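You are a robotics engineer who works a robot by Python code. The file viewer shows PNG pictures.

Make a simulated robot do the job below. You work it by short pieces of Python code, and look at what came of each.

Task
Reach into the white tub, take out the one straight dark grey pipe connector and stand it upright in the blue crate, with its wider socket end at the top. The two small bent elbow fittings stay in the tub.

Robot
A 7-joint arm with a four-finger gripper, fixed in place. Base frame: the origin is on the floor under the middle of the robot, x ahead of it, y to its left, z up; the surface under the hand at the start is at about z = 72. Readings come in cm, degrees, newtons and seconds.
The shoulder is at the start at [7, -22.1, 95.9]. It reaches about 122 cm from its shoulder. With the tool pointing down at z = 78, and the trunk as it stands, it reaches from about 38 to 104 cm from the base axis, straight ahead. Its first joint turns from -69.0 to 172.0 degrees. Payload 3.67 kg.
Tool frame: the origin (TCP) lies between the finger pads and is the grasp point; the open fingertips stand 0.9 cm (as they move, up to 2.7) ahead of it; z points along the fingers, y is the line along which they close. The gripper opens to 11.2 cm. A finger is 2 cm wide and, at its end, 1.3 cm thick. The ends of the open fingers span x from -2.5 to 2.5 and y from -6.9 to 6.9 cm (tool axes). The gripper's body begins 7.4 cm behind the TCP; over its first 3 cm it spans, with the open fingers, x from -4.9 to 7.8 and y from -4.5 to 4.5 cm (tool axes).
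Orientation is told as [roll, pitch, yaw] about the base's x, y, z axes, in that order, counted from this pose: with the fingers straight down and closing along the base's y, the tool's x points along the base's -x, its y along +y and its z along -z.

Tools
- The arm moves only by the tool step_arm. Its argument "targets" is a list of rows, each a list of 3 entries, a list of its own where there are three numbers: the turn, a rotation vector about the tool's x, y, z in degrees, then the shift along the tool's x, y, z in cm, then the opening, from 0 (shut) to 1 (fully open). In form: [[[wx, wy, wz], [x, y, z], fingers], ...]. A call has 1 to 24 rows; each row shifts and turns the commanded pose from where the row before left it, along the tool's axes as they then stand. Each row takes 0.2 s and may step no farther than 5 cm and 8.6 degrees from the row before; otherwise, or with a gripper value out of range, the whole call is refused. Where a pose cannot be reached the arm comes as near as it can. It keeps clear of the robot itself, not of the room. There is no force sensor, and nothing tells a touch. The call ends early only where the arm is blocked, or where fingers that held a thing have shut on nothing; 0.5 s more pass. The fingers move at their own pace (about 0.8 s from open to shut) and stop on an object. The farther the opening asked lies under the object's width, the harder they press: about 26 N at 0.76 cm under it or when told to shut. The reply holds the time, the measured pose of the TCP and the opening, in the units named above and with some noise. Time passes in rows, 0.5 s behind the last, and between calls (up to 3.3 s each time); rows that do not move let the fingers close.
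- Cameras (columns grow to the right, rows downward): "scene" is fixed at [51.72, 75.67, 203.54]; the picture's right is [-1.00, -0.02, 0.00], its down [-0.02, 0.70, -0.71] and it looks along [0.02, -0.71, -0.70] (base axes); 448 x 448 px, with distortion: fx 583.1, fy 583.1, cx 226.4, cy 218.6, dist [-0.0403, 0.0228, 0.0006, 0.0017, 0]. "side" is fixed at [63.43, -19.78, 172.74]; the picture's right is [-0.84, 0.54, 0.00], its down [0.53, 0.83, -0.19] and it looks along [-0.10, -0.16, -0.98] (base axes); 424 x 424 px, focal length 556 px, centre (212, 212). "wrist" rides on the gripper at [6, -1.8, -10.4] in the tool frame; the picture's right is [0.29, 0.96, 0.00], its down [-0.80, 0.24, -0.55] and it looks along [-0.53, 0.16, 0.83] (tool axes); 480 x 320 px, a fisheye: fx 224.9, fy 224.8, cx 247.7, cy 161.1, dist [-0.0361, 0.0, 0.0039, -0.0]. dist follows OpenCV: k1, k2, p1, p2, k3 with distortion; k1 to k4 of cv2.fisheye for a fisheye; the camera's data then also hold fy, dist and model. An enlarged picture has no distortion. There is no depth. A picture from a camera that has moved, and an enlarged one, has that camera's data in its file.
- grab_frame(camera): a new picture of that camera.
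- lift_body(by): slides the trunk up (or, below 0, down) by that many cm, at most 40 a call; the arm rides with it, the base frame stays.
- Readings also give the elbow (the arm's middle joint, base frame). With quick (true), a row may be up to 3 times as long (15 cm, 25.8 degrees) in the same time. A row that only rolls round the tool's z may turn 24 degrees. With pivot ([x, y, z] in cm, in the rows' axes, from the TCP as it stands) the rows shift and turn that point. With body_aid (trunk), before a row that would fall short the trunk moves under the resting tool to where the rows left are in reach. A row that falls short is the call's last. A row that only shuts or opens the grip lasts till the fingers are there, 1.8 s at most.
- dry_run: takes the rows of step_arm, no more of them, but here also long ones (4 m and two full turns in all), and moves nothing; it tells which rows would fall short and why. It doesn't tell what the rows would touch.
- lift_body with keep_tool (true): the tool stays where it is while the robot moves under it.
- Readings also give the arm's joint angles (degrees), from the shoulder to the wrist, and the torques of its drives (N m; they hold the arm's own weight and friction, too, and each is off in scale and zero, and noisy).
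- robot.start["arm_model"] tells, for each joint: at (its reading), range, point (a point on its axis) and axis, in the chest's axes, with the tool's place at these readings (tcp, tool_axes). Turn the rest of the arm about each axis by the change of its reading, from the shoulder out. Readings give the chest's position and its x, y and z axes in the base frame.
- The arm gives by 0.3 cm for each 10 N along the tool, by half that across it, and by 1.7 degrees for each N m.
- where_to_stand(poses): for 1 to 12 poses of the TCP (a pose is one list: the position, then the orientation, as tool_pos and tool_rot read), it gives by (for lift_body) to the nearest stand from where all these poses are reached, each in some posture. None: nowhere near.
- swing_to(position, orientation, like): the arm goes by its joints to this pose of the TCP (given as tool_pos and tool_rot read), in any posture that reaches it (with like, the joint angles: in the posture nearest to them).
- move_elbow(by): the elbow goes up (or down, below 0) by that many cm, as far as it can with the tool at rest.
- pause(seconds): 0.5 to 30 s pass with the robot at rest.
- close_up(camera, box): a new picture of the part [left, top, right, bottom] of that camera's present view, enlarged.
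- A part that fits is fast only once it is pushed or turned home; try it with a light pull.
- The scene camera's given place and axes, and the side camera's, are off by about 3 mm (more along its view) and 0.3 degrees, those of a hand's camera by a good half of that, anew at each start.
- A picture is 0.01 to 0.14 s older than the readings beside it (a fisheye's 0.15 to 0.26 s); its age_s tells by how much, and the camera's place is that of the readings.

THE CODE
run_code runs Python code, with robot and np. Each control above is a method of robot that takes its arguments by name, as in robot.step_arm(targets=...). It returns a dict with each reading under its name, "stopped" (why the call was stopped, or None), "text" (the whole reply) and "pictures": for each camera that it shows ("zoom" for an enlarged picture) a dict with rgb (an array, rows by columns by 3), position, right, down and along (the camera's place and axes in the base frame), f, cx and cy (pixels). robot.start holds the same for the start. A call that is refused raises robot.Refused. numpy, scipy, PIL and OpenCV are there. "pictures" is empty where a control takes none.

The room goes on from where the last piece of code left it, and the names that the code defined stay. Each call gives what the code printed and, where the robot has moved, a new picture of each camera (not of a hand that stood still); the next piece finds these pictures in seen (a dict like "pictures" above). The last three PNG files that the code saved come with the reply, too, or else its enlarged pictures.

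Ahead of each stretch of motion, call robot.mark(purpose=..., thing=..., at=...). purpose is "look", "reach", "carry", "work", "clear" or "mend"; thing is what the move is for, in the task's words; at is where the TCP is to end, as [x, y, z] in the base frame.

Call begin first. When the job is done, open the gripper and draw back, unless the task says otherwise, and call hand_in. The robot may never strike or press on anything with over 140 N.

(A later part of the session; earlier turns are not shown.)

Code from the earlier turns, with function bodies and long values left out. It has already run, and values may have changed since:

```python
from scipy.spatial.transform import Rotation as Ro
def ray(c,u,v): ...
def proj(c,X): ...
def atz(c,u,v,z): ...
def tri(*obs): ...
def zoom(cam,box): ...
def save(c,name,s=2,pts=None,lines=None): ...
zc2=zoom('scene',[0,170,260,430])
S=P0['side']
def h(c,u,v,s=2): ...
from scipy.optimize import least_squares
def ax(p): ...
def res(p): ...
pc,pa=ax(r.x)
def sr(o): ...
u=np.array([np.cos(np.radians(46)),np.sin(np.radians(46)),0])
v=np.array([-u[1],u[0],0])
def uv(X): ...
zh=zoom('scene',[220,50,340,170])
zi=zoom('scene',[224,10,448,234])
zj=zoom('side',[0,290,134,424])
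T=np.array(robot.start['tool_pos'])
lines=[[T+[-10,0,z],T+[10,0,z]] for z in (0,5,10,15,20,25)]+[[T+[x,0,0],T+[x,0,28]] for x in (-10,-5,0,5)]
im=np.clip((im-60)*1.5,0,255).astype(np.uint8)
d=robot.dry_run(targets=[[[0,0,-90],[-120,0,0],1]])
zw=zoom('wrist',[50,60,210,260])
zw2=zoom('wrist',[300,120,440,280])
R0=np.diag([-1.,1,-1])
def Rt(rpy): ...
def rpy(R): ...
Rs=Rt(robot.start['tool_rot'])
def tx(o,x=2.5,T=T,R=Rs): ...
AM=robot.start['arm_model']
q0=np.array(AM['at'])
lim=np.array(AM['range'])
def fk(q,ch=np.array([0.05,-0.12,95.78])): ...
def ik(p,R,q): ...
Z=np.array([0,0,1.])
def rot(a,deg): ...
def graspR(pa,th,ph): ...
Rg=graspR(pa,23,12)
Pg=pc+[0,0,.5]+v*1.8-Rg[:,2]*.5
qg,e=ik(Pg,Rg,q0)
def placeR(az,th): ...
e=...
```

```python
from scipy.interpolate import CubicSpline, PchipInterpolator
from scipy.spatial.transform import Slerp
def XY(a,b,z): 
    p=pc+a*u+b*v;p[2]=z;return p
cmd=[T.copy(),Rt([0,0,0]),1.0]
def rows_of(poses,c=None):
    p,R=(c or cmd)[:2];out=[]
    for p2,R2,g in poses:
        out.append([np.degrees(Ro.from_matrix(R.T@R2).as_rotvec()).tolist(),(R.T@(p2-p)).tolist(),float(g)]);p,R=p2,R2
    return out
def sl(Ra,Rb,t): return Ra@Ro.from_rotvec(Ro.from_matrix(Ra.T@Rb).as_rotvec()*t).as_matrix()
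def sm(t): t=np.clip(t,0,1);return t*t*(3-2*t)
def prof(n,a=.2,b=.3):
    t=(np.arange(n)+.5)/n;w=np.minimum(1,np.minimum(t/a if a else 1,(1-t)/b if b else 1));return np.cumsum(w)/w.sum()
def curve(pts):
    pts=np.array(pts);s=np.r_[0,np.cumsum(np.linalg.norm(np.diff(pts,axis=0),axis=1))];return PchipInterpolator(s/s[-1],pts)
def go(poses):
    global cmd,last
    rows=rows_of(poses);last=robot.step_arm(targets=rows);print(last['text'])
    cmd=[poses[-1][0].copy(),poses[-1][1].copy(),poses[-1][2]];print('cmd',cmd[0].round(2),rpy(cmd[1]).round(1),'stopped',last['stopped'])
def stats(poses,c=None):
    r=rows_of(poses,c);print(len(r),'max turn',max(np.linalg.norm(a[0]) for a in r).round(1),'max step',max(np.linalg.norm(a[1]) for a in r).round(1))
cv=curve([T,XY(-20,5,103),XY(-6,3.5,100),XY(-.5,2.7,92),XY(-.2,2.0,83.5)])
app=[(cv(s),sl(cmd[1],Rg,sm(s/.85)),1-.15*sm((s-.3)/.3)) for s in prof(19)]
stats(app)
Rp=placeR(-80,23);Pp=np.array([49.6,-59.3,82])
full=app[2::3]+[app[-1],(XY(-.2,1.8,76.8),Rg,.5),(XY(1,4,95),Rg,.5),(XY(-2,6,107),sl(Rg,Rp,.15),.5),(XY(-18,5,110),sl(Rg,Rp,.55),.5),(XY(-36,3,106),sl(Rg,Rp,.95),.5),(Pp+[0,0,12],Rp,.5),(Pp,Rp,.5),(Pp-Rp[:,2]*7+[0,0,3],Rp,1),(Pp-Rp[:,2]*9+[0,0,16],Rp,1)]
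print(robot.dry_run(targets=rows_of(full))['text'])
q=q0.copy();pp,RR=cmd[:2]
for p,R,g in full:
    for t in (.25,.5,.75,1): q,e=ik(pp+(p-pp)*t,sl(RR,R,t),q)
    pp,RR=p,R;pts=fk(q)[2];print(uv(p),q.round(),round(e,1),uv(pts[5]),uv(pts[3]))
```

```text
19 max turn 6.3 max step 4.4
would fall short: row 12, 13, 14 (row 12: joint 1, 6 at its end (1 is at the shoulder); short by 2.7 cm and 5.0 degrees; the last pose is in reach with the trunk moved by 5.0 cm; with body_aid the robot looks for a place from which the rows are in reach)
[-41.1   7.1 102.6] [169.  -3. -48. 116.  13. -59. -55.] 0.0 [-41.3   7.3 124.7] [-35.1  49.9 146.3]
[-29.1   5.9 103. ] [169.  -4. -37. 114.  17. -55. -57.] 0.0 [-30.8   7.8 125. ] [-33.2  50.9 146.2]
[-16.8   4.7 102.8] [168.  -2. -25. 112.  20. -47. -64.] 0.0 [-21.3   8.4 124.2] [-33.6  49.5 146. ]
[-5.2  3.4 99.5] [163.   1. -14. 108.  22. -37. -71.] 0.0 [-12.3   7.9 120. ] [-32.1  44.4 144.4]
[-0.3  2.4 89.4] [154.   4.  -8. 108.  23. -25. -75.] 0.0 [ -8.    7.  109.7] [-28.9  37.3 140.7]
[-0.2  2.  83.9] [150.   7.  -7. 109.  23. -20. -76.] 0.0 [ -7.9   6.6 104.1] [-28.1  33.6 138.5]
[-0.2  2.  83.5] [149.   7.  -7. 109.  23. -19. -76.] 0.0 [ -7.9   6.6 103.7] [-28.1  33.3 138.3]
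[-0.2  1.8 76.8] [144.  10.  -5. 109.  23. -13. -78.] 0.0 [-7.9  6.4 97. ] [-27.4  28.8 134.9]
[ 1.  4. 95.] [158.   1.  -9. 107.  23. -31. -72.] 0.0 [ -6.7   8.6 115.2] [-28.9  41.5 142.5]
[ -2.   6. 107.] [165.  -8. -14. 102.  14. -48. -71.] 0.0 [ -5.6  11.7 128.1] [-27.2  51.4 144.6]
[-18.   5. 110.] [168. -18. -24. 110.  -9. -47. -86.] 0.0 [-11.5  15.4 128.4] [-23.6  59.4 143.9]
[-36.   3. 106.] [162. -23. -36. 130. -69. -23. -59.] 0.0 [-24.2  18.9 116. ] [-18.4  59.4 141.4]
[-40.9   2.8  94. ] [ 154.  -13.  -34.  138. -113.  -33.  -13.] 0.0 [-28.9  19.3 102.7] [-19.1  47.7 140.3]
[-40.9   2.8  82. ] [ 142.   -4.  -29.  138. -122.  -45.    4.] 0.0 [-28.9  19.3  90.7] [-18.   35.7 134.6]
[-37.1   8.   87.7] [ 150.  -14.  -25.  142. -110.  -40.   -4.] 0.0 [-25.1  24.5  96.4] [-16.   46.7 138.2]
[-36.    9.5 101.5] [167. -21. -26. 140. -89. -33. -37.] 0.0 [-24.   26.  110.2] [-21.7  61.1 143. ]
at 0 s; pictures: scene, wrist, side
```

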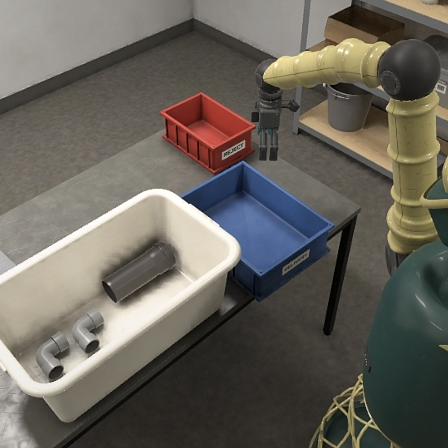

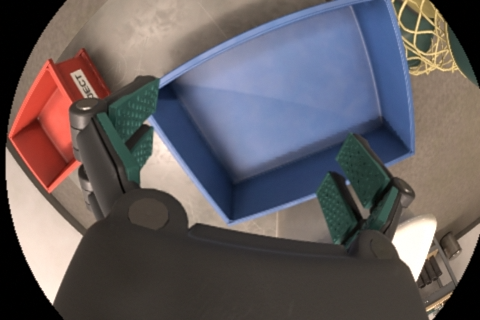

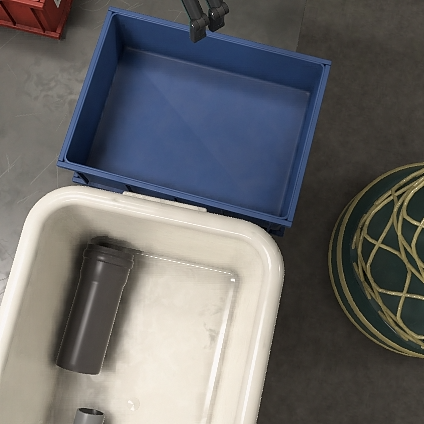

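```python
def fullp(az,pu,pv,zc_=106,f=(.15,.55,.95),vm=(6,5,3)):
    Rp=placeR(az,23);Pp=XY(pu,pv,82)
    return app[2::3]+[app[-1],(XY(-.2,1.8,76.8),Rg,.5),(XY(1,4,95),Rg,.5),(XY(-2,vm[0],105),sl(Rg,Rp,f[0]),.5),(XY(-18,vm[1],108),sl(Rg,Rp,f[1]),.5),(XY(-36,vm[2],zc_),sl(Rg,Rp,f[2]),.5),(Pp+[0,0,12],Rp,.5),(Pp,Rp,.5),(Pp-Rp[:,2]*7+[0,0,3],Rp,1),(Pp-Rp[:,2]*9+[0,0,14],Rp,1)]
for az,pu,pv in [(-80,-41,2.8),(-80,-41,0),(-90,-42,0),(-100,-42,0),(-70,-40,0),(-60,-39,-1)]:
    for f,zz in [((.15,.55,.95),104),((.1,.45,.8),102)]:
        print(az,pu,pv,f,robot.dry_run(targets=rows_of(fullp(az,pu,pv,zz,f,(4,2,pv))))['text'])
```

```text
-80 -41 2.8 (0.15, 0.55, 0.95) would fall short: row 12 (row 12: the arm would meet the robot's body; short by 2.4 cm and 5.0 degrees; the last pose is in reach with the trunk moved by 5.0 cm; with body_aid the robot looks for a place from which the rows are in reach)
-80 -41 2.8 (0.1, 0.45, 0.8) would fall short: row 13 (row 13: the arm would meet the robot's body; short by 9.5 cm and 19.0 degrees; the last pose is in reach with the trunk moved by 5.0 cm; with body_aid the robot looks for a place from which the rows are in reach)
-80 -41 0 (0.15, 0.55, 0.95) every row is in reach
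-80 -41 0 (0.1, 0.45, 0.8) would fall short: row 13, 14 (row 13: joint 1, 6 at its end (1 is at the shoulder); short by 6.4 cm and 12.0 degrees; the last pose is in reach with the trunk moved by 5.0 cm; with body_aid the robot looks for a place from which the rows are in reach)
-90 -42 0 (0.15, 0.55, 0.95) every row is in reach
-90 -42 0 (0.1, 0.45, 0.8) every row is in reach
-100 -42 0 (0.15, 0.55, 0.95) every row is in reach
-100 -42 0 (0.1, 0.45, 0.8) every row is in reach
-70 -40 0 (0.15, 0.55, 0.95) would fall short: row 13, 14, 16 (row 13: joint 1, 6 at its end (1 is at the shoulder); short by 9.6 cm and 4.0 degrees; the last pose is in reach with the trunk moved by 5.0 cm; with body_aid the robot looks for a place from which the rows are in reach)
-70 -40 0 (0.1, 0.45, 0.8) would fall short: row 13, 14, 16 (row 13: joint 1, 6 at its end (1 is at the shoulder); short by 5.0 cm and 11.0 degrees; the last pose is in reach with the trunk moved by 5.0 cm; with body_aid the robot looks for a place from which the rows are in reach)
-60 -39 -1 (0.15, 0.55, 0.95) would fall short: row 15, 16 (row 15: joint 4 at its end (1 is at the shoulder); short by 2.2 cm and 0.0 degrees; the last pose is in reach with the trunk moved by -10.0 cm; with body_aid the robot looks for a place from which the rows are in reach)
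-60 -39 -1 (0.1, 0.45, 0.8) would fall short: row 15, 16 (row 15: joint 4 at its end (1 is at the shoulder); short by 2.2 cm and 0.0 degrees; the last pose is in reach with the trunk moved by -10.0 cm; with body_aid the robot looks for a place from which the rows are in reach)
at 0 s; pictures: scene, wrist, side
```

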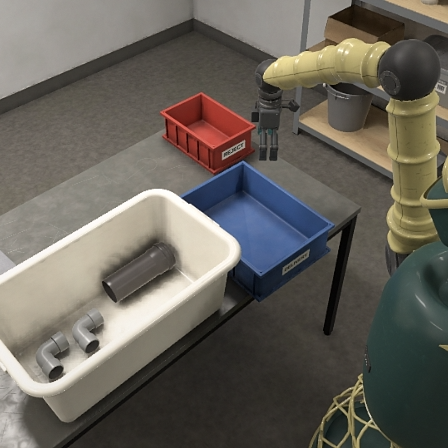

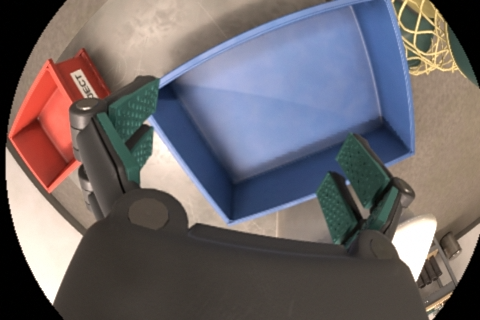

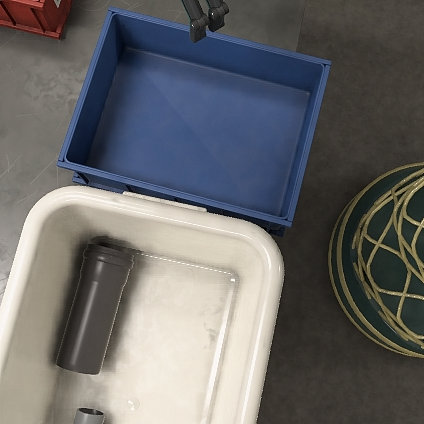

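```python
robot.mark(purpose='reach',thing='straight dark grey pipe connector',at=XY(-.2,1.8,76.8).round(1).tolist())
go(app)
```

```text
t: 4.3
tool_pos: [78.66, -30.66, 83.56]
tool_rot: [-13.0, -20.3, 48.1]
gripper_width: 9.6
joint angles: [148.2, 0.6, -11.9, 108.5, 41.6, -23.1, -91.4]
joint torques: [40.73, -3.63, -4.83, -14.5, -0.11, 0.54, -0.28]
elbow: [37.46, -23.49, 138.16]
joints allow a turn about the tool's z of: [90.0, -170.0]
trunk travel left (down, up): [-40.7, 43.3]
chest position: [-0.01, 0.03, 95.74]
chest axes: [[1.0, 0.0001, -0.0001], [-0.0001, 1.0, 0.0002], [0.0001, -0.0002, 1.0]]
cmd [ 78.42 -30.62  83.5 ] [-12.8 -20.4  48.3] stopped None
at 4 s; pictures: scene, wrist, side
```

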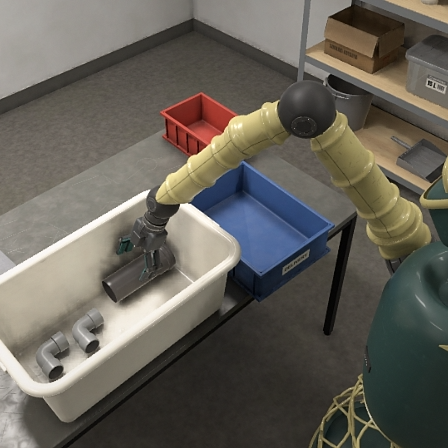

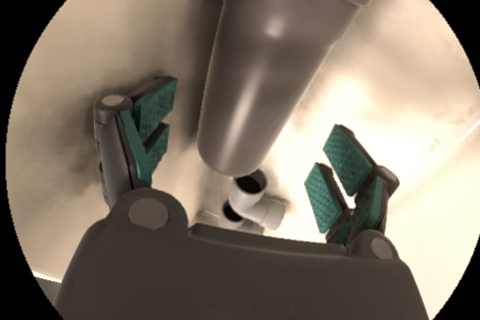

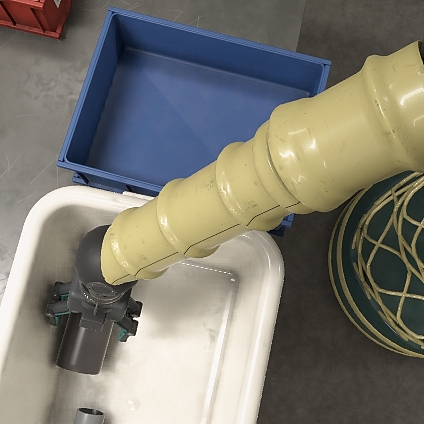

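```python
Tm=np.array(last['tool_pos']);Rm=Rt(last['tool_rot'])
def ring(c,a,s,r):
    e1=np.cross(a,[.3,.1,.9] if abs(a[2])<.8 else [1,0,0]);e1/=np.linalg.norm(e1);e2=np.cross(a,e1);t=np.linspace(0,2*np.pi,49)
    return c+a*s+r*(np.outer(np.cos(t),e1)+np.outer(np.sin(t),e2))
def pipe_lines(c,a): return [ring(c,a,s,r) for s,r in [(9.25,3.62),(4,3.75),(0,3.75),(-5.7,3.75),(-9.25,4.36),(-11.5,4.05)]]
w1=zoom('wrist',[150,0,380,200]);s1=zoom('side',[35,265,155,385]);c1=zoom('scene',[95,215,185,305])
tips=[Tm+Rm@np.array([x,y,1.65]) for x in (-2.5,-.5,.5,2.5) for y in (-4.8,4.8)]
save(w1,'a.png',pts=tips,lines=pipe_lines(pc+[0,0,.5],pa));save(s1,'b.png',pts=tips);save(c1,'c.png',pts=tips)
print({a:b for a,b in w1.items() if a!='rgb'})
```

```text
{'position': array([ 72.08, -37.25,  91.41]), 'right': array([-0.8253,  0.4776, -0.3013]), 'down': array([0.1195, 0.6692, 0.7335]), 'along': array([ 0.5518,  0.5693, -0.6093]), 'f': 320.0, 'cx': 192.4, 'cy': 382.6, 'age_s': 0.201}
at 4 s; pictures: a.png, b.png, c.png
```

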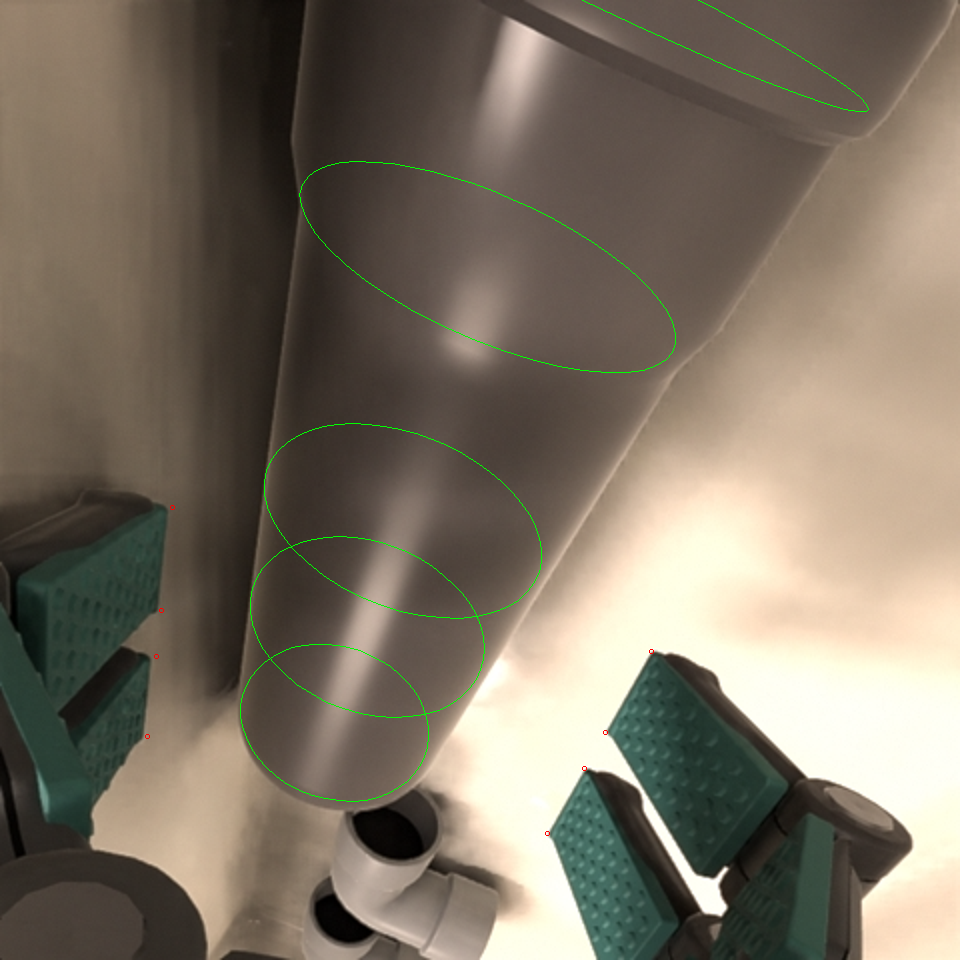

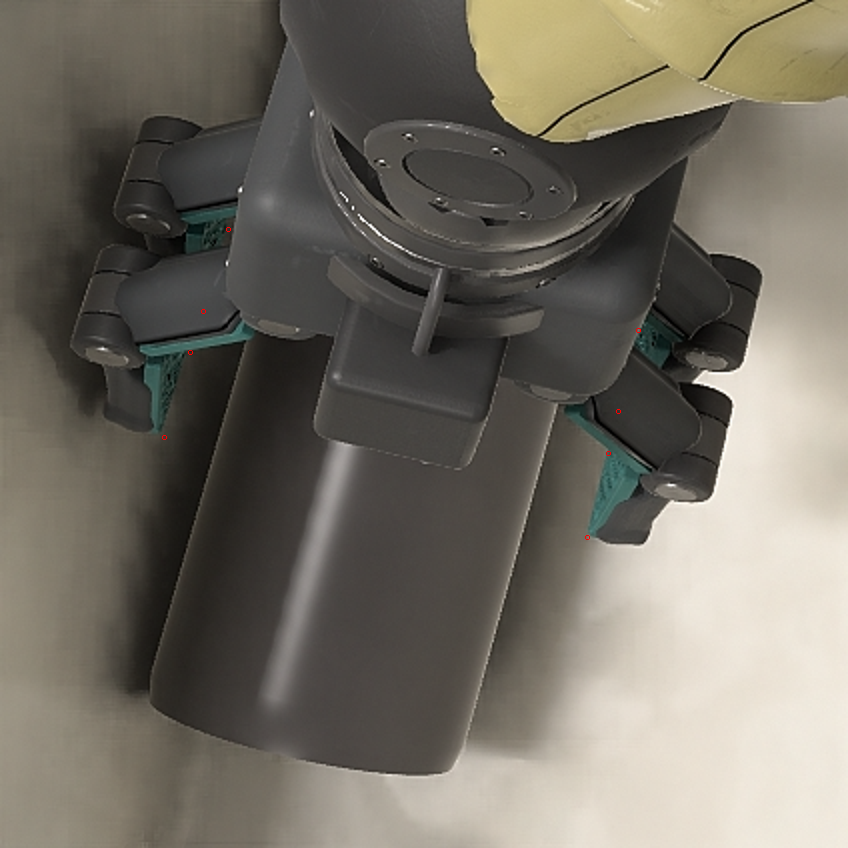

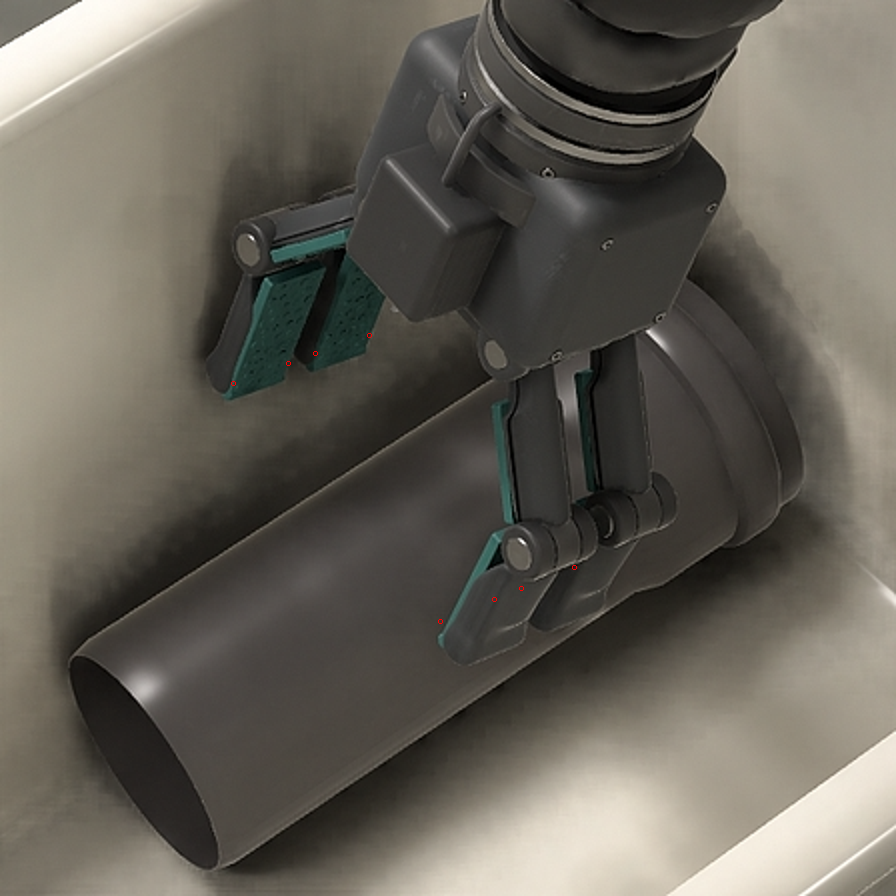

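```python
bias=[]
for y,a,b in [(-4.9,(158,433),(228,400)),(4.9,(592,536),(440,645))]:
    X,e=tri(h(s1,*a),h(c1,*b));t=Tm+Rm@np.array([-2.5,y,1.62]);print(X,e,t.round(2));bias.append(t-X)
bias=np.mean(bias,0);print('bias',bias,bias@u,bias@v)
wr=[ray(*h(w1,*p)) for p in [(298,215),(278,385),(263,500),(241,680),(668,385),(590,500),(530,597),(470,705)]]
def res2(p):
    c,a=ax([p[0],p[1],0.7564,-0.0345]);return [abs((o-c)@np.cross(d,a))/np.linalg.norm(np.cross(d,a))-3.75 for o,d in wr]
r2=least_squares(res2,[-32,76]);print(r2.x,r2.fun.round(2),uv(np.array([80,*r2.x])))
print(uv(Tm),Tm-cmd[0])
for w,tp in [(4.9,1.62)]:
  for n,p in [('out tip',[2.5,-w-1.25,tp-.4]),('out tip',[-2.5,-w-1.25,tp-.4]),('in tip',[2.5,-w+.1,tp]),('in tip',[-2.5,-w+.1,tp]),('joint',[2.5,-w-2.35,tp-4.6]),('joint',[-2.5,-w-2.35,tp-4.6]),('o',[2.5,w+1.25,tp-.3])]:
    X=Tm+Rm@np.array(p);print(n,np.array([(X-pc)@u,(X-pc)@v,X[2]]).round(2))
# wall from the bottom edge & rim
c2=zoom('scene',[170,230,250,320]);c3=zoom('scene',[10,355,100,435]);w2=zoom('wrist',[100,0,260,230])
save(c2,'a.png');save(c3,'b.png');save(w2,'c.png')
```

```text
[ 84.43 -32.45  82.9 ] [0.0, 0.0] [ 84.16 -32.22  83.98]
[ 77.73 -25.38  80.89] [0.02, 0.02] [ 77.56 -25.28  81.91]
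bias [-0.21714986  0.16443983  1.05190067] -0.032556852125708254 0.27043404592737014
[-31.6835196   76.44008207] [ 0.01 -0.01  0.   -0.01  0.07 -0.06 -0.08  0.07] [ 0.1  0.1 76.4]
[-0.1  1.8 83.6] [ 0.23761127 -0.03984499  0.06      ]
out tip [-2.24 -4.55 82.88]
out tip [ 2.44 -4.38 84.61]
in tip [-2.05 -3.32 82.22]
in tip [ 2.64 -3.14 83.96]
joint [-3.74 -4.73 86.95]
joint [ 0.94 -4.56 88.68]
o [-1.69  7.44 80.19]
at 4 s; pictures: a.png, b.png, c.png
```

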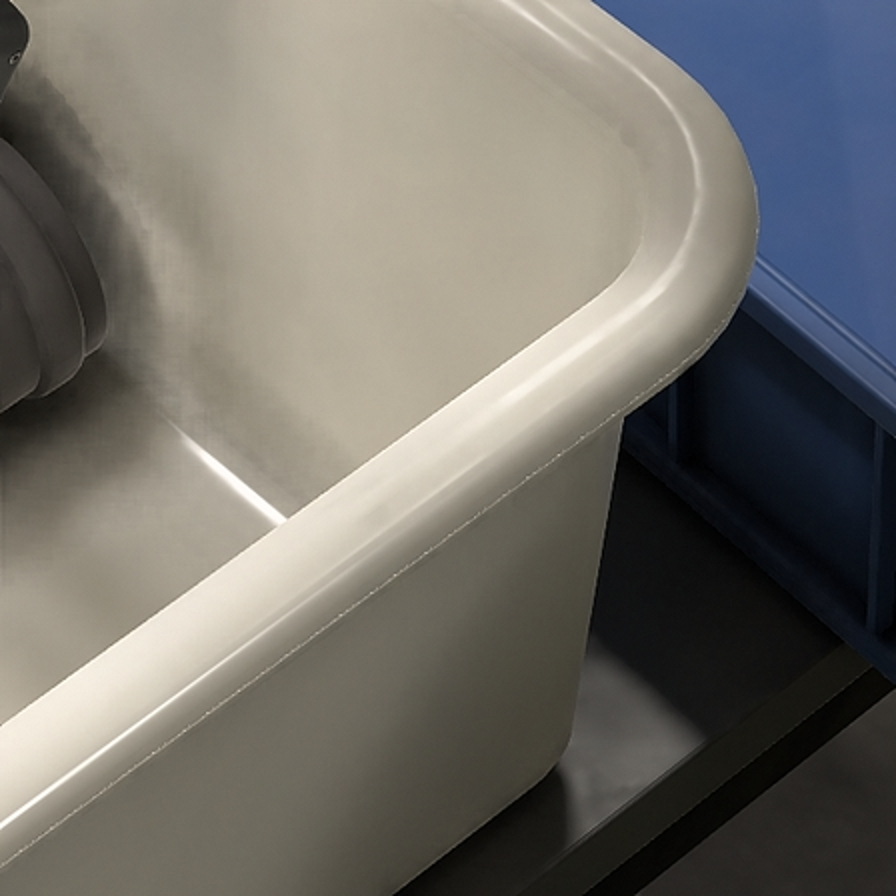

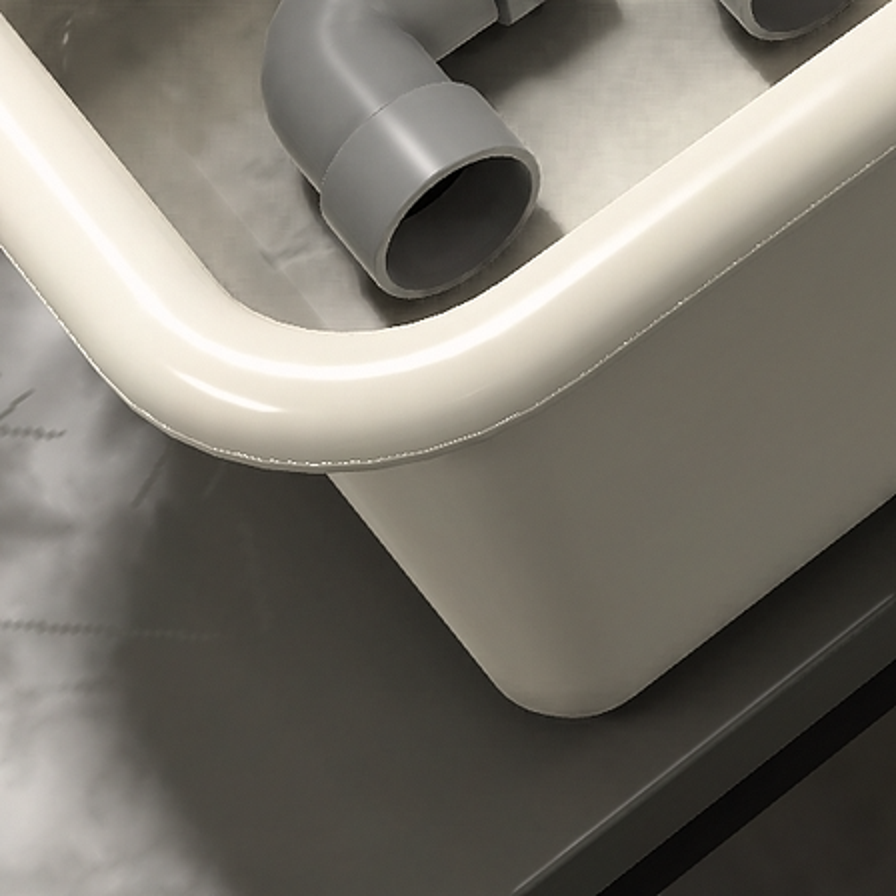

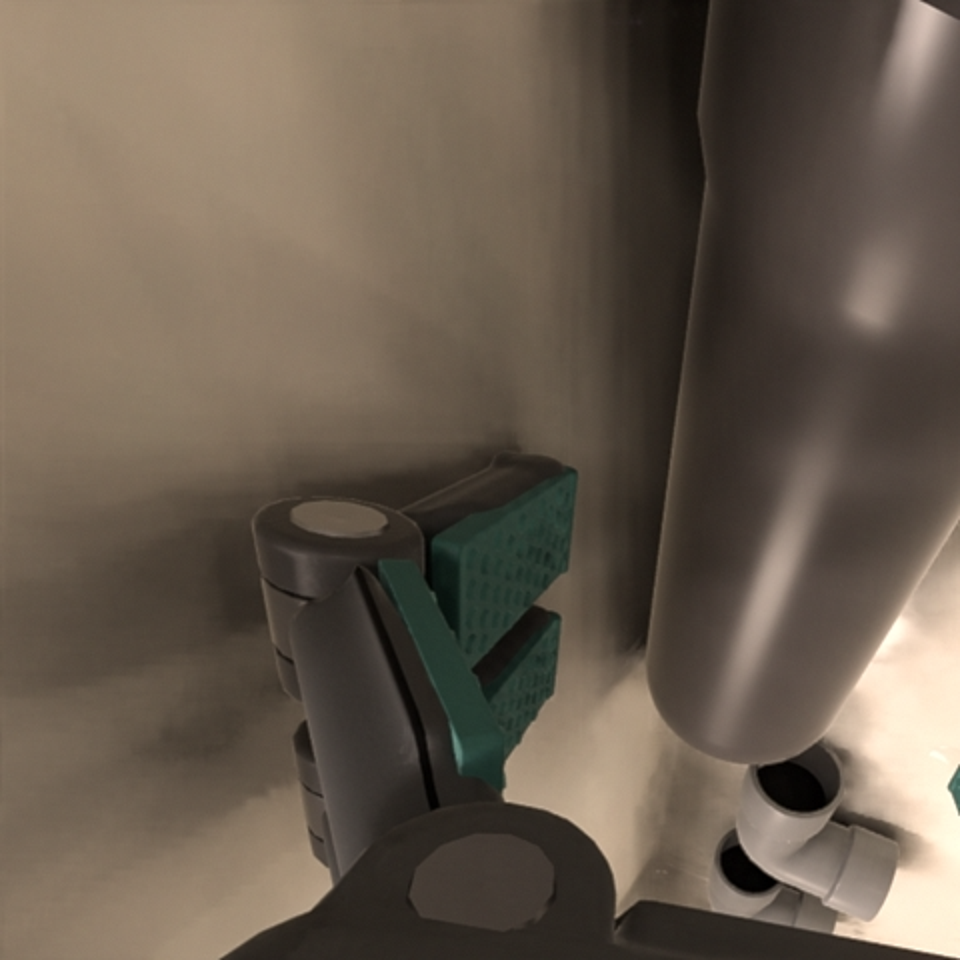

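```python
b=cmd[0].copy()
def D(dv,z): p=b+v*dv;p[2]=z;return p
poses=[(D(dv,z),Rg,.85) for dv,z in [(0,82.5),(0,81),(0,79.9),(.05,79.25),(.45,79.05),(.85,78.9),(.85,78.2),(.72,77.55),(.65,77.25)]]
robot.mark(purpose='reach',thing='straight dark grey pipe connector',at=poses[-1][0].round(1).tolist())
go(poses)
```

```text
t: 6.7
tool_pos: [78.16, -30.28, 77.45]
tool_rot: [-12.9, -20.3, 48.1]
gripper_width: 9.6
joint angles: [144.1, 4.8, -8.1, 110.2, 42.6, -15.4, -94.6]
joint torques: [41.42, -5.31, -2.17, -12.51, -0.21, 0.27, -0.25]
elbow: [40.23, -27.28, 135.55]
joints allow a turn about the tool's z of: [160.0, -170.0]
trunk travel left (down, up): [-40.7, 43.3]
chest position: [-0.01, 0.02, 95.71]
chest axes: [[1.0, 0.0, -0.0001], [0.0, 1.0, 0.0003], [0.0001, -0.0003, 1.0]]
cmd [ 77.95 -30.17  77.25] [-12.8 -20.4  48.3] stopped None
at 7 s; pictures: scene, wrist, side
```

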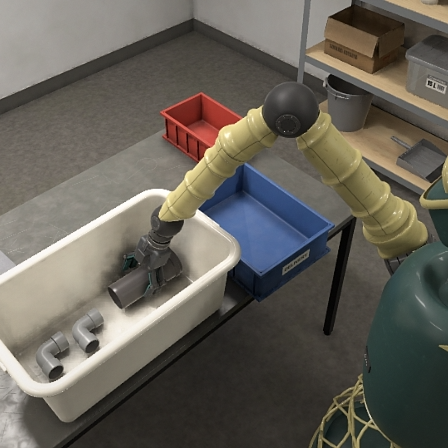

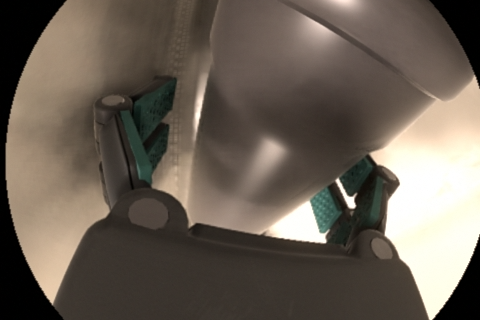

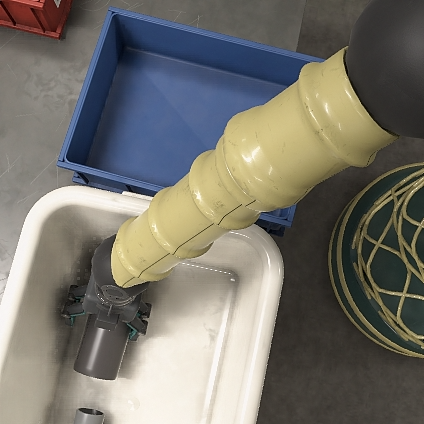

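```python
go([(D(.7,77.1),Rg,.72),(D(.7,77.1),Rg,.6),(D(.7,77.1),Rg,.5)])
s1=zoom('side',[45,270,165,390]);c1=zoom('scene',[100,220,190,310]);w1=zoom('wrist',[130,0,470,250])
save(w1,'a.png');save(s1,'b.png');save(c1,'c.png')
```

```text
t: 9.3
tool_pos: [78.06, -30.22, 77.27]
tool_rot: [-12.8, -20.4, 48.1]
gripper_width: 7.45
joint angles: [144.0, 5.0, -8.0, 110.3, 42.5, -15.3, -94.6]
joint torques: [43.13, -4.57, -2.24, -12.73, -0.16, 0.36, -0.28]
elbow: [40.23, -27.35, 135.71]
joints allow a turn about the tool's z of: [160.0, -180.0]
trunk travel left (down, up): [-40.7, 43.3]
chest position: [-0.0, 0.01, 95.72]
chest axes: [[1.0, 0.0, -0.0002], [0.0, 1.0, 0.0004], [0.0002, -0.0004, 1.0]]
cmd [ 77.92 -30.13  77.1 ] [-12.8 -20.4  48.3] stopped None
at 9 s; pictures: scene, wrist, side, a.png, b.png, c.png
```

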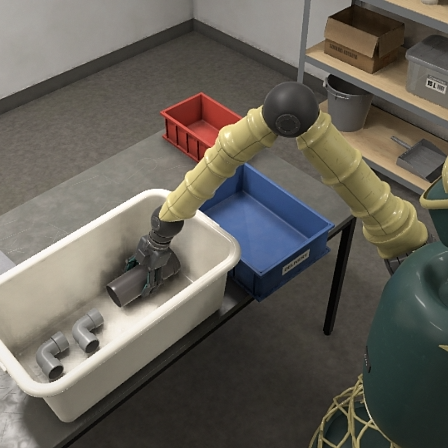

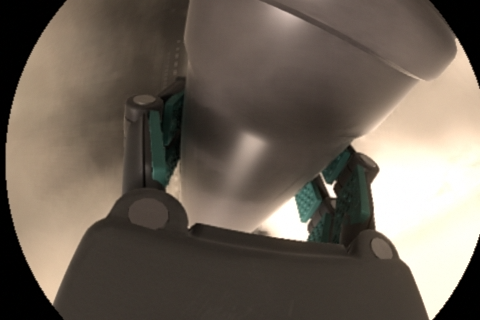

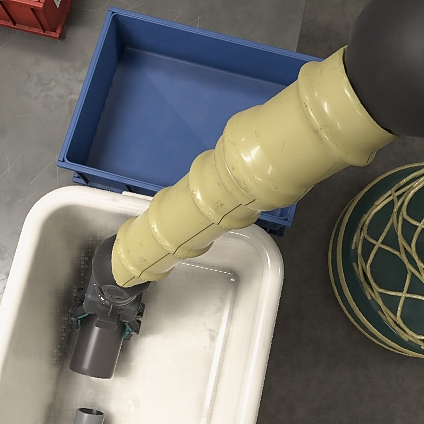

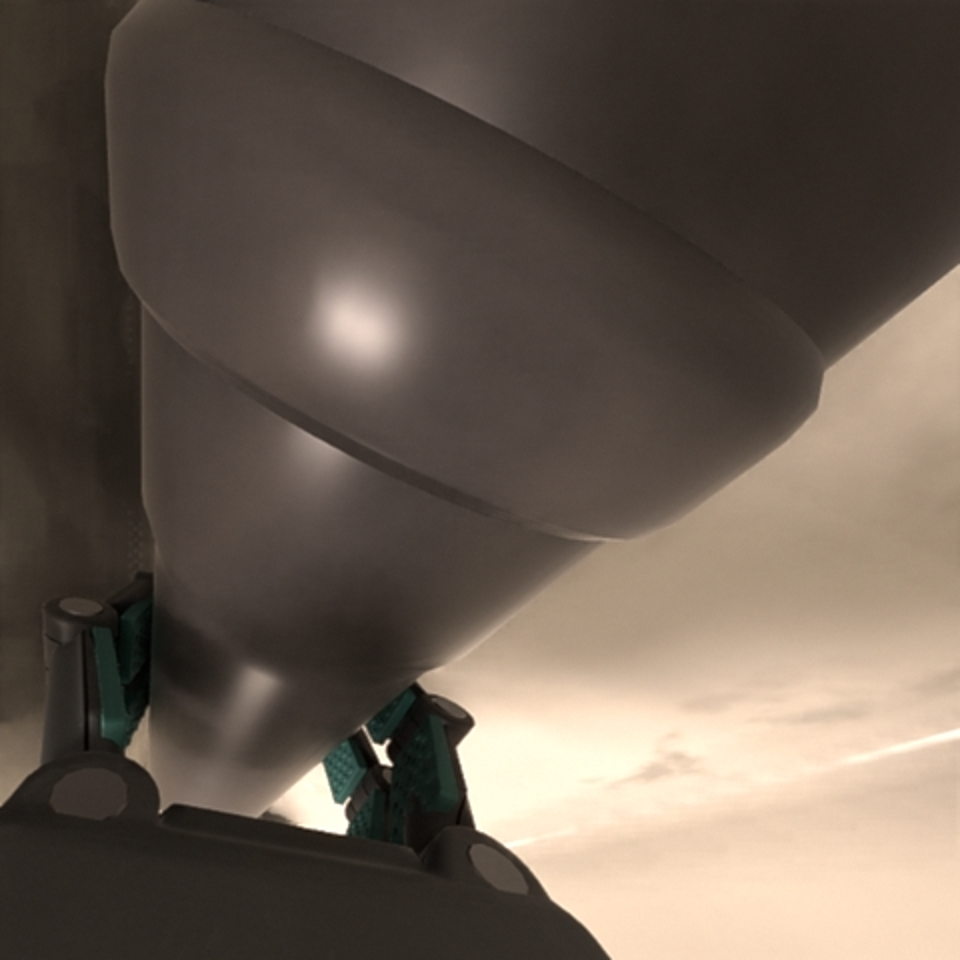

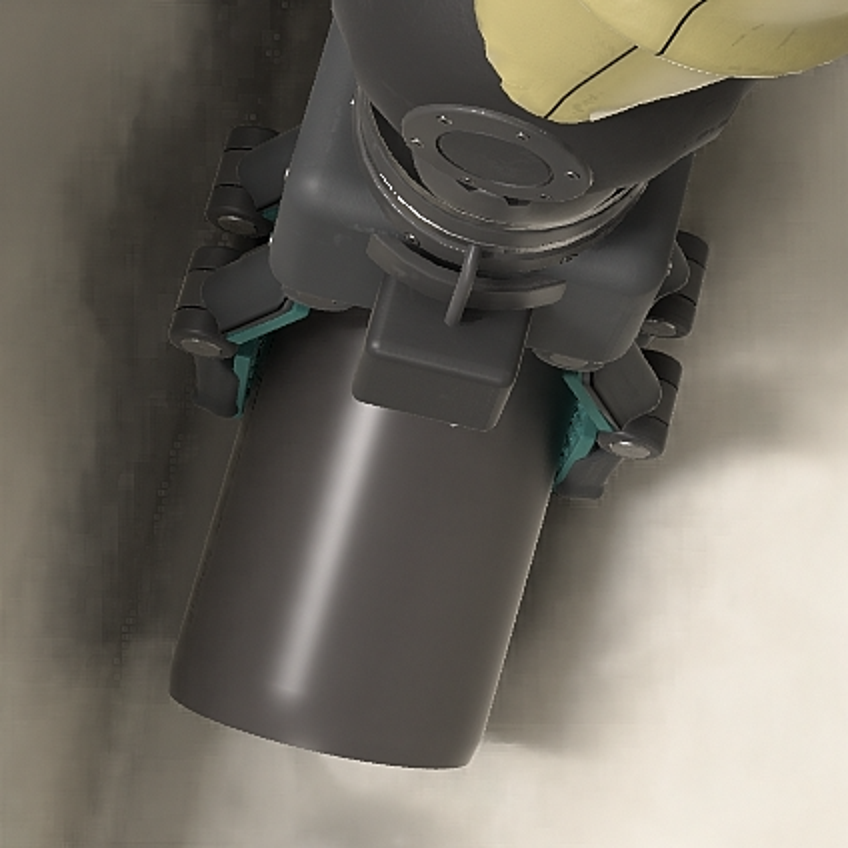

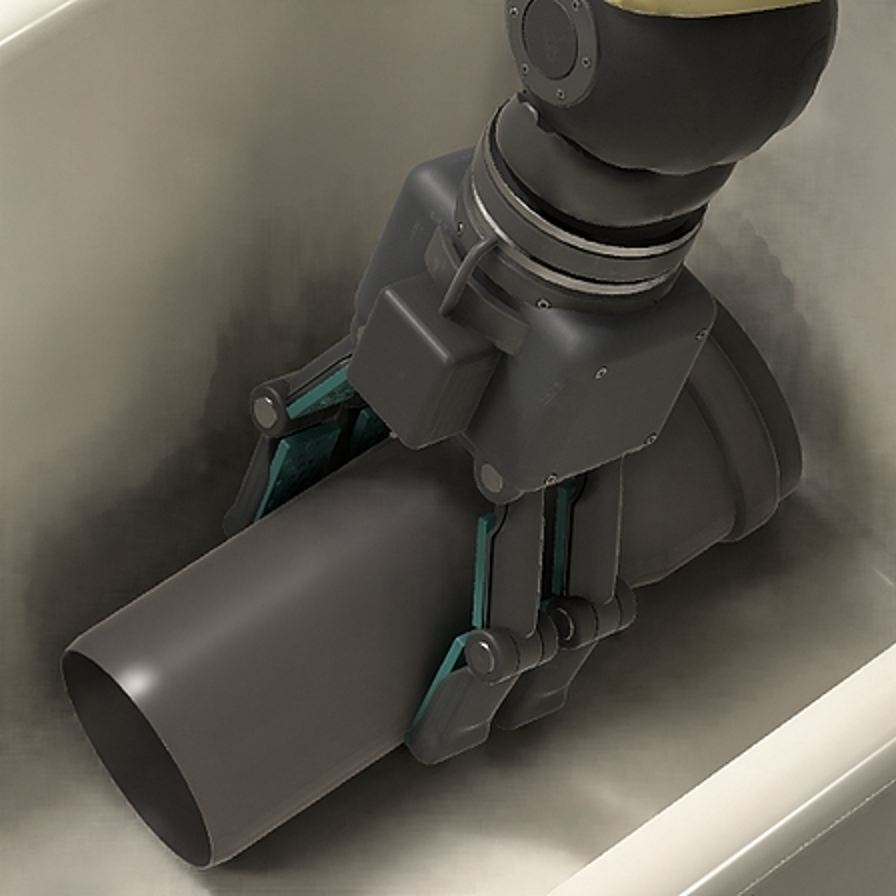

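```python
Tm=np.array(last['tool_pos']);Rm=Rt(last['tool_rot'])
wg=w1
X,e=tri(h(c1,137,759),h(s1,320,731));X=X+[-.2,.16,.9];print(X,e,(Rm.T@(X-Tm)).round(2))
at=np.array([-np.cos(np.radians(23)),0,np.sin(np.radians(23))]);ct=Rm.T@(X-Tm)-9.25*at;print('ct',ct);ct[1]=0
pp_=np.vstack(pipe_lines(ct,at)+[ring(ct,at,s,3.75) for s in (-3,2,6,8)])
def boxpts(x,y,z): return np.array([[a,b,c] for a in np.linspace(*x,4) for b in np.linspace(*y,4) for c in np.linspace(*z,4)])
sph=np.random.default_rng(0).normal(size=(150,3));sph/=np.linalg.norm(sph,axis=1)[:,None]
def handpts(w): return np.vstack([boxpts((-2.9,2.9),(-4.5,4.5),(-13.5,-7.4)),boxpts((-4.9,-2.9),(-2,2),(-13,-7.4)),boxpts((3,7.8),(-3.5,0),(-13.5,-9)),boxpts((-2.5,2.5),(w/2,w/2+2.4),(-5,2.2)),boxpts((-2.5,2.5),(-w/2-2.4,-w/2),(-5,2.2)),sph*5+[0,0,-22.1],sph*3.8+[0,0,-16]])
def wallpts(cs,z0,z1,grow=0):
    out=[];cs=np.array(cs)
    for i in range(4):
        for t in np.linspace(0,1,70):
            for z in np.arange(z1,z0,-1.): p=cs[i]+(cs[(i+1)%4]-cs[i])*t;out.append([p[0],p[1],z])
    return np.array(out)
tubp=[]
for z in np.arange(73,96.1,1):
    for g in ([0] if z<94 else [0,1.5,3.2]):
        hu=27.2+(z-74)*.1+g;hv=14.1+(z-74)*.09+g
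        tubp.append(wallpts([XY(13.5+a*hu,9.65+b*hv,z) for a,b in [(-1,-1),(1,-1),(1,1),(-1,1)]],z-.5,z))
cr=np.array([[49.3,-75.8],[22.3,-45.7],[44.25,-25.9],[71.2,-55.4]]);cc=cr.mean(0)
crp=np.vstack([wallpts(cr,83,84),wallpts(cc+(cr-cc)*.91,72,84)])
from scipy.spatial import cKDTree
KT=cKDTree(np.vstack(tubp));KC=cKDTree(crp)
def clear(poses,w=7.5):
    for p,R,g in poses:
        a=p+pp_@R.T;b=p+handpts(max(w,g*11.2))@R.T
        print(uv(p),'pipe',KT.query(a)[0].min().round(1),KC.query(a)[0].min().round(1),'low',a[:,2].min().round(1),'hand',KT.query(b)[0].min().round(1),KC.query(b)[0].min().round(1))
Rp=placeR(-90,23);Pp=XY(-41.5,.5,82)
cv=curve([cmd[0],XY(.8,3.8,87),XY(-.5,4,100),XY(-8,3,107.5),XY(-20,2,109.5),XY(-33,1,105),XY(-40.5,.5,95),XY(-41.5,.5,85.5)])
ss=prof(24,.15,.22)
carry=[(cv(s),sl(Rg,Rp,.5*sm((s-.1)/.78)+.5*np.clip((s-.1)/.78,0,1)),.5) for s in ss]
stats(carry);clear(carry+[(Pp,Rp,.5),(Pp,Rp,1)]);print(robot.dry_run(targets=rows_of(carry))['text'])
```

```text
[ 85.05 -23.55  76.49] [0.07, 0.07] [-8.76  0.18  4.15]
ct [-0.24200723  0.17616246  0.53868451]
24 max turn 7.6 max step 4.6
[-0.1  2.8 77.7] pipe 2.3 11.4 low 73.2 hand 0.9 10.5
[ 0.2  3.1 79.4] pipe 2.8 11.4 low 74.9 hand 1.4 11.4
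[ 0.6  3.5 82.3] pipe 3.4 11.6 low 77.8 hand 2.0 12.7
[ 0.8  3.8 86.3] pipe 4.0 11.7 low 81.7 hand 2.7 14.8
[ 0.7  3.8 90.5] pipe 4.2 11.8 low 85.5 hand 3.0 18.0
[ 0.3  3.9 94.9] pipe 4.1 13.8 low 89.1 hand 3.5 21.0
[-0.3  4.  98.9] pipe 4.2 17.0 low 92.4 hand 4.2 21.7
[ -1.7   3.9 102.5] pipe 6.9 20.4 low 95.1 hand 7.0 22.3
[ -4.9   3.4 105.8] pipe 7.8 23.1 low 97.6 hand 9.4 22.4
[ -8.5   2.9 107.7] pipe 8.0 23.1 low 98.8 hand 9.0 22.4
[-12.4   2.6 108.7] pipe 7.5 20.6 low 99.1 hand 8.7 22.0
[-16.7   2.3 109.3] pipe 4.0 17.6 low 99.3 hand 8.8 21.1
[-20.9   1.9 109.5] pipe 3.2 15.5 low 99.2 hand 9.7 20.9
[-25.1   1.6 108.7] pipe 4.1 14.2 low 98.2 hand 10.6 20.8
[-29.2   1.3 107.1] pipe 4.9 13.7 low 96.6 hand 10.7 20.5
[-32.7   1.  105.2] pipe 8.3 12.5 low 94.8 hand 11.1 18.9
[-35.9   0.8 102.6] pipe 12.3 10.0 low 92.5 hand 10.3 16.1
[-38.7   0.6  99.1] pipe 15.9 6.8 low 89.2 hand 9.0 12.5
[-40.4   0.5  95.3] pipe 17.9 4.2 low 85.6 hand 5.5 8.6
[-41.    0.5  92. ] pipe 18.5 3.7 low 82.3 hand 3.6 5.6
[-41.3   0.5  89.2] pipe 18.3 3.7 low 79.6 hand 3.0 3.5
[-41.5   0.5  87.2] pipe 18.3 3.7 low 77.5 hand 2.8 2.8
[-41.5   0.5  85.9] pipe 18.4 3.7 low 76.2 hand 2.9 2.3
[-41.5   0.5  85.5] pipe 18.4 3.7 low 75.8 hand 3.0 2.3
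[-41.5   0.5  82. ] pipe 18.8 3.7 low 72.3 hand 3.7 1.4
[-41.5   0.5  82. ] pipe 18.8 3.7 low 72.3 hand 3.7 0.4
every row is in reach
at 9 s; pictures: scene, wrist, side
```

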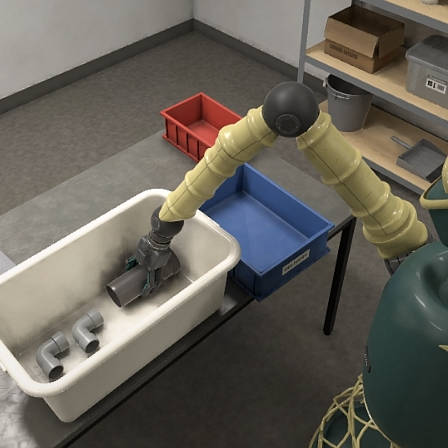

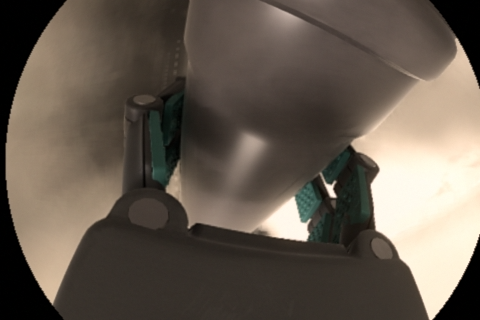

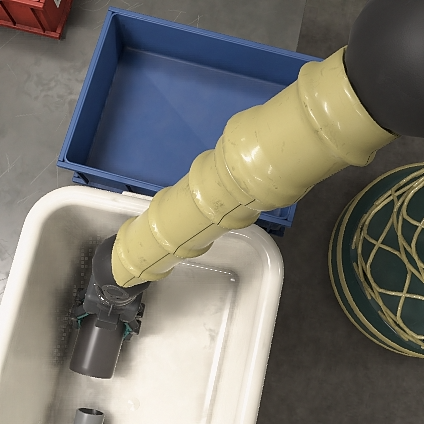

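```python
def mk(az,pu,pv,n=24):
    Rp=placeR(az,23);Pp=XY(pu,pv,82)
    cv=curve([cmd[0],XY(.8,3.8,87),XY(-.5,4,100),XY(-8,3,108),XY(-20,1.5,110),XY(-33,1,105),XY(pu+.8,pv-1,95),XY(pu,pv,85.5)])
    return [(cv(s),sl(Rg,Rp,.5*sm((s-.1)/.78)+.5*np.clip((s-.1)/.78,0,1)),.5) for s in prof(n,.15,.22)],Pp,Rp
for az,pu,pv in [(-90,-41.5,3),(-90,-41.5,4),(-85,-41,2),(-85,-41,3),(-85,-40.5,4),(-80,-40,2),(-80,-40,3),(-75,-39,1),(-75,-39,2)]:
    c,Pp,Rp=mk(az,pu,pv,20)
    print(az,pu,pv,robot.dry_run(targets=rows_of(c+[(Pp,Rp,.5),(Pp-Rp[:,2]*7+[0,0,3],Rp,1),(Pp-Rp[:,2]*9+[0,0,14],Rp,1)]))['text'][:100])
    clear([c[-3],c[-1],(Pp,Rp,1),(Pp-Rp[:,2]*7,Rp,1)])
```

```text
-90 -41.5 3 every row is in reach
[-41.5   2.9  87.9] pipe 18.3 5.3 low 78.3 hand 2.8 4.1
[-41.5   3.   85.5] pipe 18.4 5.2 low 75.8 hand 3.0 3.4
[-41.5   3.   82. ] pipe 18.8 5.2 low 72.3 hand 3.7 1.4
[-36.9   7.5  84.7] pipe 13.9 9.5 low 75.1 hand 0.2 3.0
-90 -41.5 4 every row is in reach
[-41.5   3.9  87.9] pipe 18.3 5.2 low 78.3 hand 2.8 4.0
[-41.5   4.   85.5] pipe 18.4 5.2 low 75.8 hand 3.0 3.3
[-41.5   4.   82. ] pipe 18.8 5.2 low 72.3 hand 3.7 1.3
[-36.9   8.5  84.7] pipe 13.9 9.5 low 75.1 hand 0.2 3.1
-85 -41 2 every row is in reach
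[-41.    1.9  87.9] pipe 17.8 5.1 low 78.2 hand 3.6 4.4
[-41.    2.   85.5] pipe 17.9 5.2 low 75.8 hand 3.8 3.8
[-41.   2.  82.] pipe 18.3 5.2 low 72.3 hand 4.4 1.7
[-36.8   6.9  84.7] pipe 13.8 9.7 low 75.1 hand 0.2 3.6
-85 -41 3 every row is in reach
[-41.    2.9  87.9] pipe 17.8 5.8 low 78.2 hand 3.6 4.3
[-41.    3.   85.5] pipe 17.9 5.8 low 75.8 hand 3.8 3.7
[-41.   3.  82.] pipe 18.3 5.8 low 72.3 hand 4.4 1.6
[-36.8   7.9  84.7] pipe 13.8 9.6 low 75.1 hand 0.2 3.7
-85 -40.5 4 every row is in reach
[-40.5   3.9  87.9] pipe 17.3 6.2 low 78.2 hand 3.1 4.7
[-40.5   4.   85.5] pipe 17.4 6.2 low 75.8 hand 3.3 4.1
[-40.5   4.   82. ] pipe 17.8 6.2 low 72.3 hand 3.9 2.0
[-36.3   8.9  84.7] pipe 13.3 9.5 low 75.1 hand 0.2 3.3
-80 -40 2 every row is in reach
[-40.    1.9  87.9] pipe 16.7 5.1 low 78.2 hand 4.0 4.9
[-40.    2.   85.5] pipe 16.9 5.2 low 75.8 hand 4.1 4.2
[-40.   2.  82.] pipe 17.3 5.2 low 72.3 hand 4.8 2.5
[-36.2   7.2  84.7] pipe 13.2 9.4 low 75.1 hand 0.4 3.2
-80 -40 3 every row is in reach
[-40.    2.9  87.9] pipe 16.8 6.1 low 78.2 hand 4.0 5.0
[-40.    3.   85.5] pipe 16.9 6.2 low 75.8 hand 4.1 4.5
[-40.   3.  82.] pipe 17.3 6.2 low 72.3 hand 4.8 2.4
[-36.2   8.2  84.7] pipe 13.2 9.4 low 75.1 hand 0.5 3.2
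-75 -39 1 every row is in reach
[-38.9   0.8  87.8] pipe 15.7 4.1 low 78.1 hand 4.4 4.4
[-39.    1.   85.5] pipe 15.8 4.3 low 75.8 hand 4.6 3.7
[-39.   1.  82.] pipe 16.3 4.3 low 72.3 hand 5.2 2.0
[-35.7   6.5  84.7] pipe 12.6 8.8 low 75.1 hand 1.3 2.7
-75 -39 2 would fall short: row 16 (row 16: joint 1, 6 at its end (1 is at the shoulder); short by 4.3 cm and 
[-38.9   1.8  87.8] pipe 15.7 5.1 low 78.1 hand 4.4 5.3
[-39.    2.   85.5] pipe 15.8 5.3 low 75.8 hand 4.6 4.6
[-39.   2.  82.] pipe 16.3 5.3 low 72.3 hand 5.2 3.0
[-35.7   7.5  84.7] pipe 12.6 8.8 low 75.1 hand 1.3 2.7
at 9 s; pictures: scene, wrist, side
```

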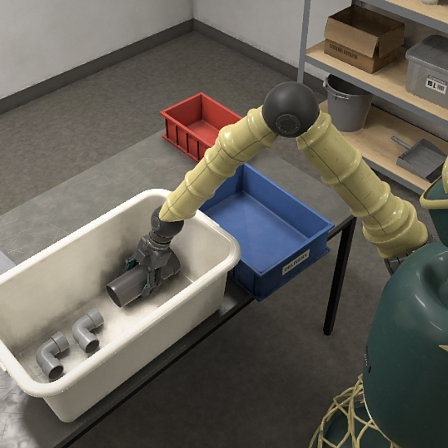

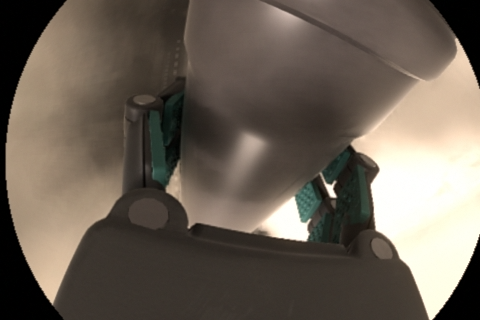

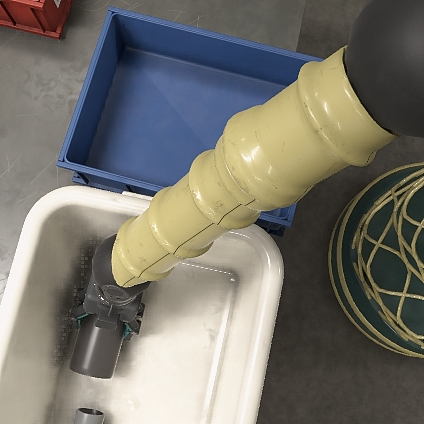

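```python
carry,Pp,Rp=mk(-81,-40.5,2.5,24)
stats(carry);d=robot.dry_run(targets=rows_of(carry))['text'];print(d)
mins=[min(KT.query(p+pp_@R.T)[0].min(),KC.query(p+pp_@R.T)[0].min(),KT.query(p+handpts(7.5)@R.T)[0].min()) for p,R,g in carry];print(np.round(mins,1))
if d.startswith('every') and min(mins[4:])>2.8:
    robot.mark(purpose='carry',thing='straight dark grey pipe connector',at=Pp.round(1).tolist())
    go(carry)
```

```text
24 max turn 7.9 max step 4.6
every row is in reach
[ 0.9  1.4  2.   2.7  3.   3.4  4.1  7.   8.2  8.5  8.1  4.7  3.7  4.3
  4.9  7.9 10.3  7.2  5.1  5.   4.3  4.2  4.3  4.3]
t: 14.7
tool_pos: [50.25, -59.22, 85.58]
tool_rot: [0.1, 67.0, 99.1]
gripper_width: 7.45
joint angles: [145.7, -6.1, -29.3, 137.2, -116.9, -42.3, -2.8]
joint torques: [33.05, -5.0, -9.23, -7.69, -0.3, -1.88, -0.28]
elbow: [38.97, -18.28, 137.19]
joints allow a turn about the tool's z of: [220.0, -40.0]
trunk travel left (down, up): [-40.7, 43.3]
chest position: [0.06, 0.03, 96.02]
chest axes: [[1.0, 0.0, -0.0002], [0.0, 1.0, 0.0004], [0.0002, -0.0004, 1.0]]
cmd [ 50.07 -59.26  85.5 ] [ 0. 67. 99.] stopped None
at 15 s; pictures: scene, wrist, side
```

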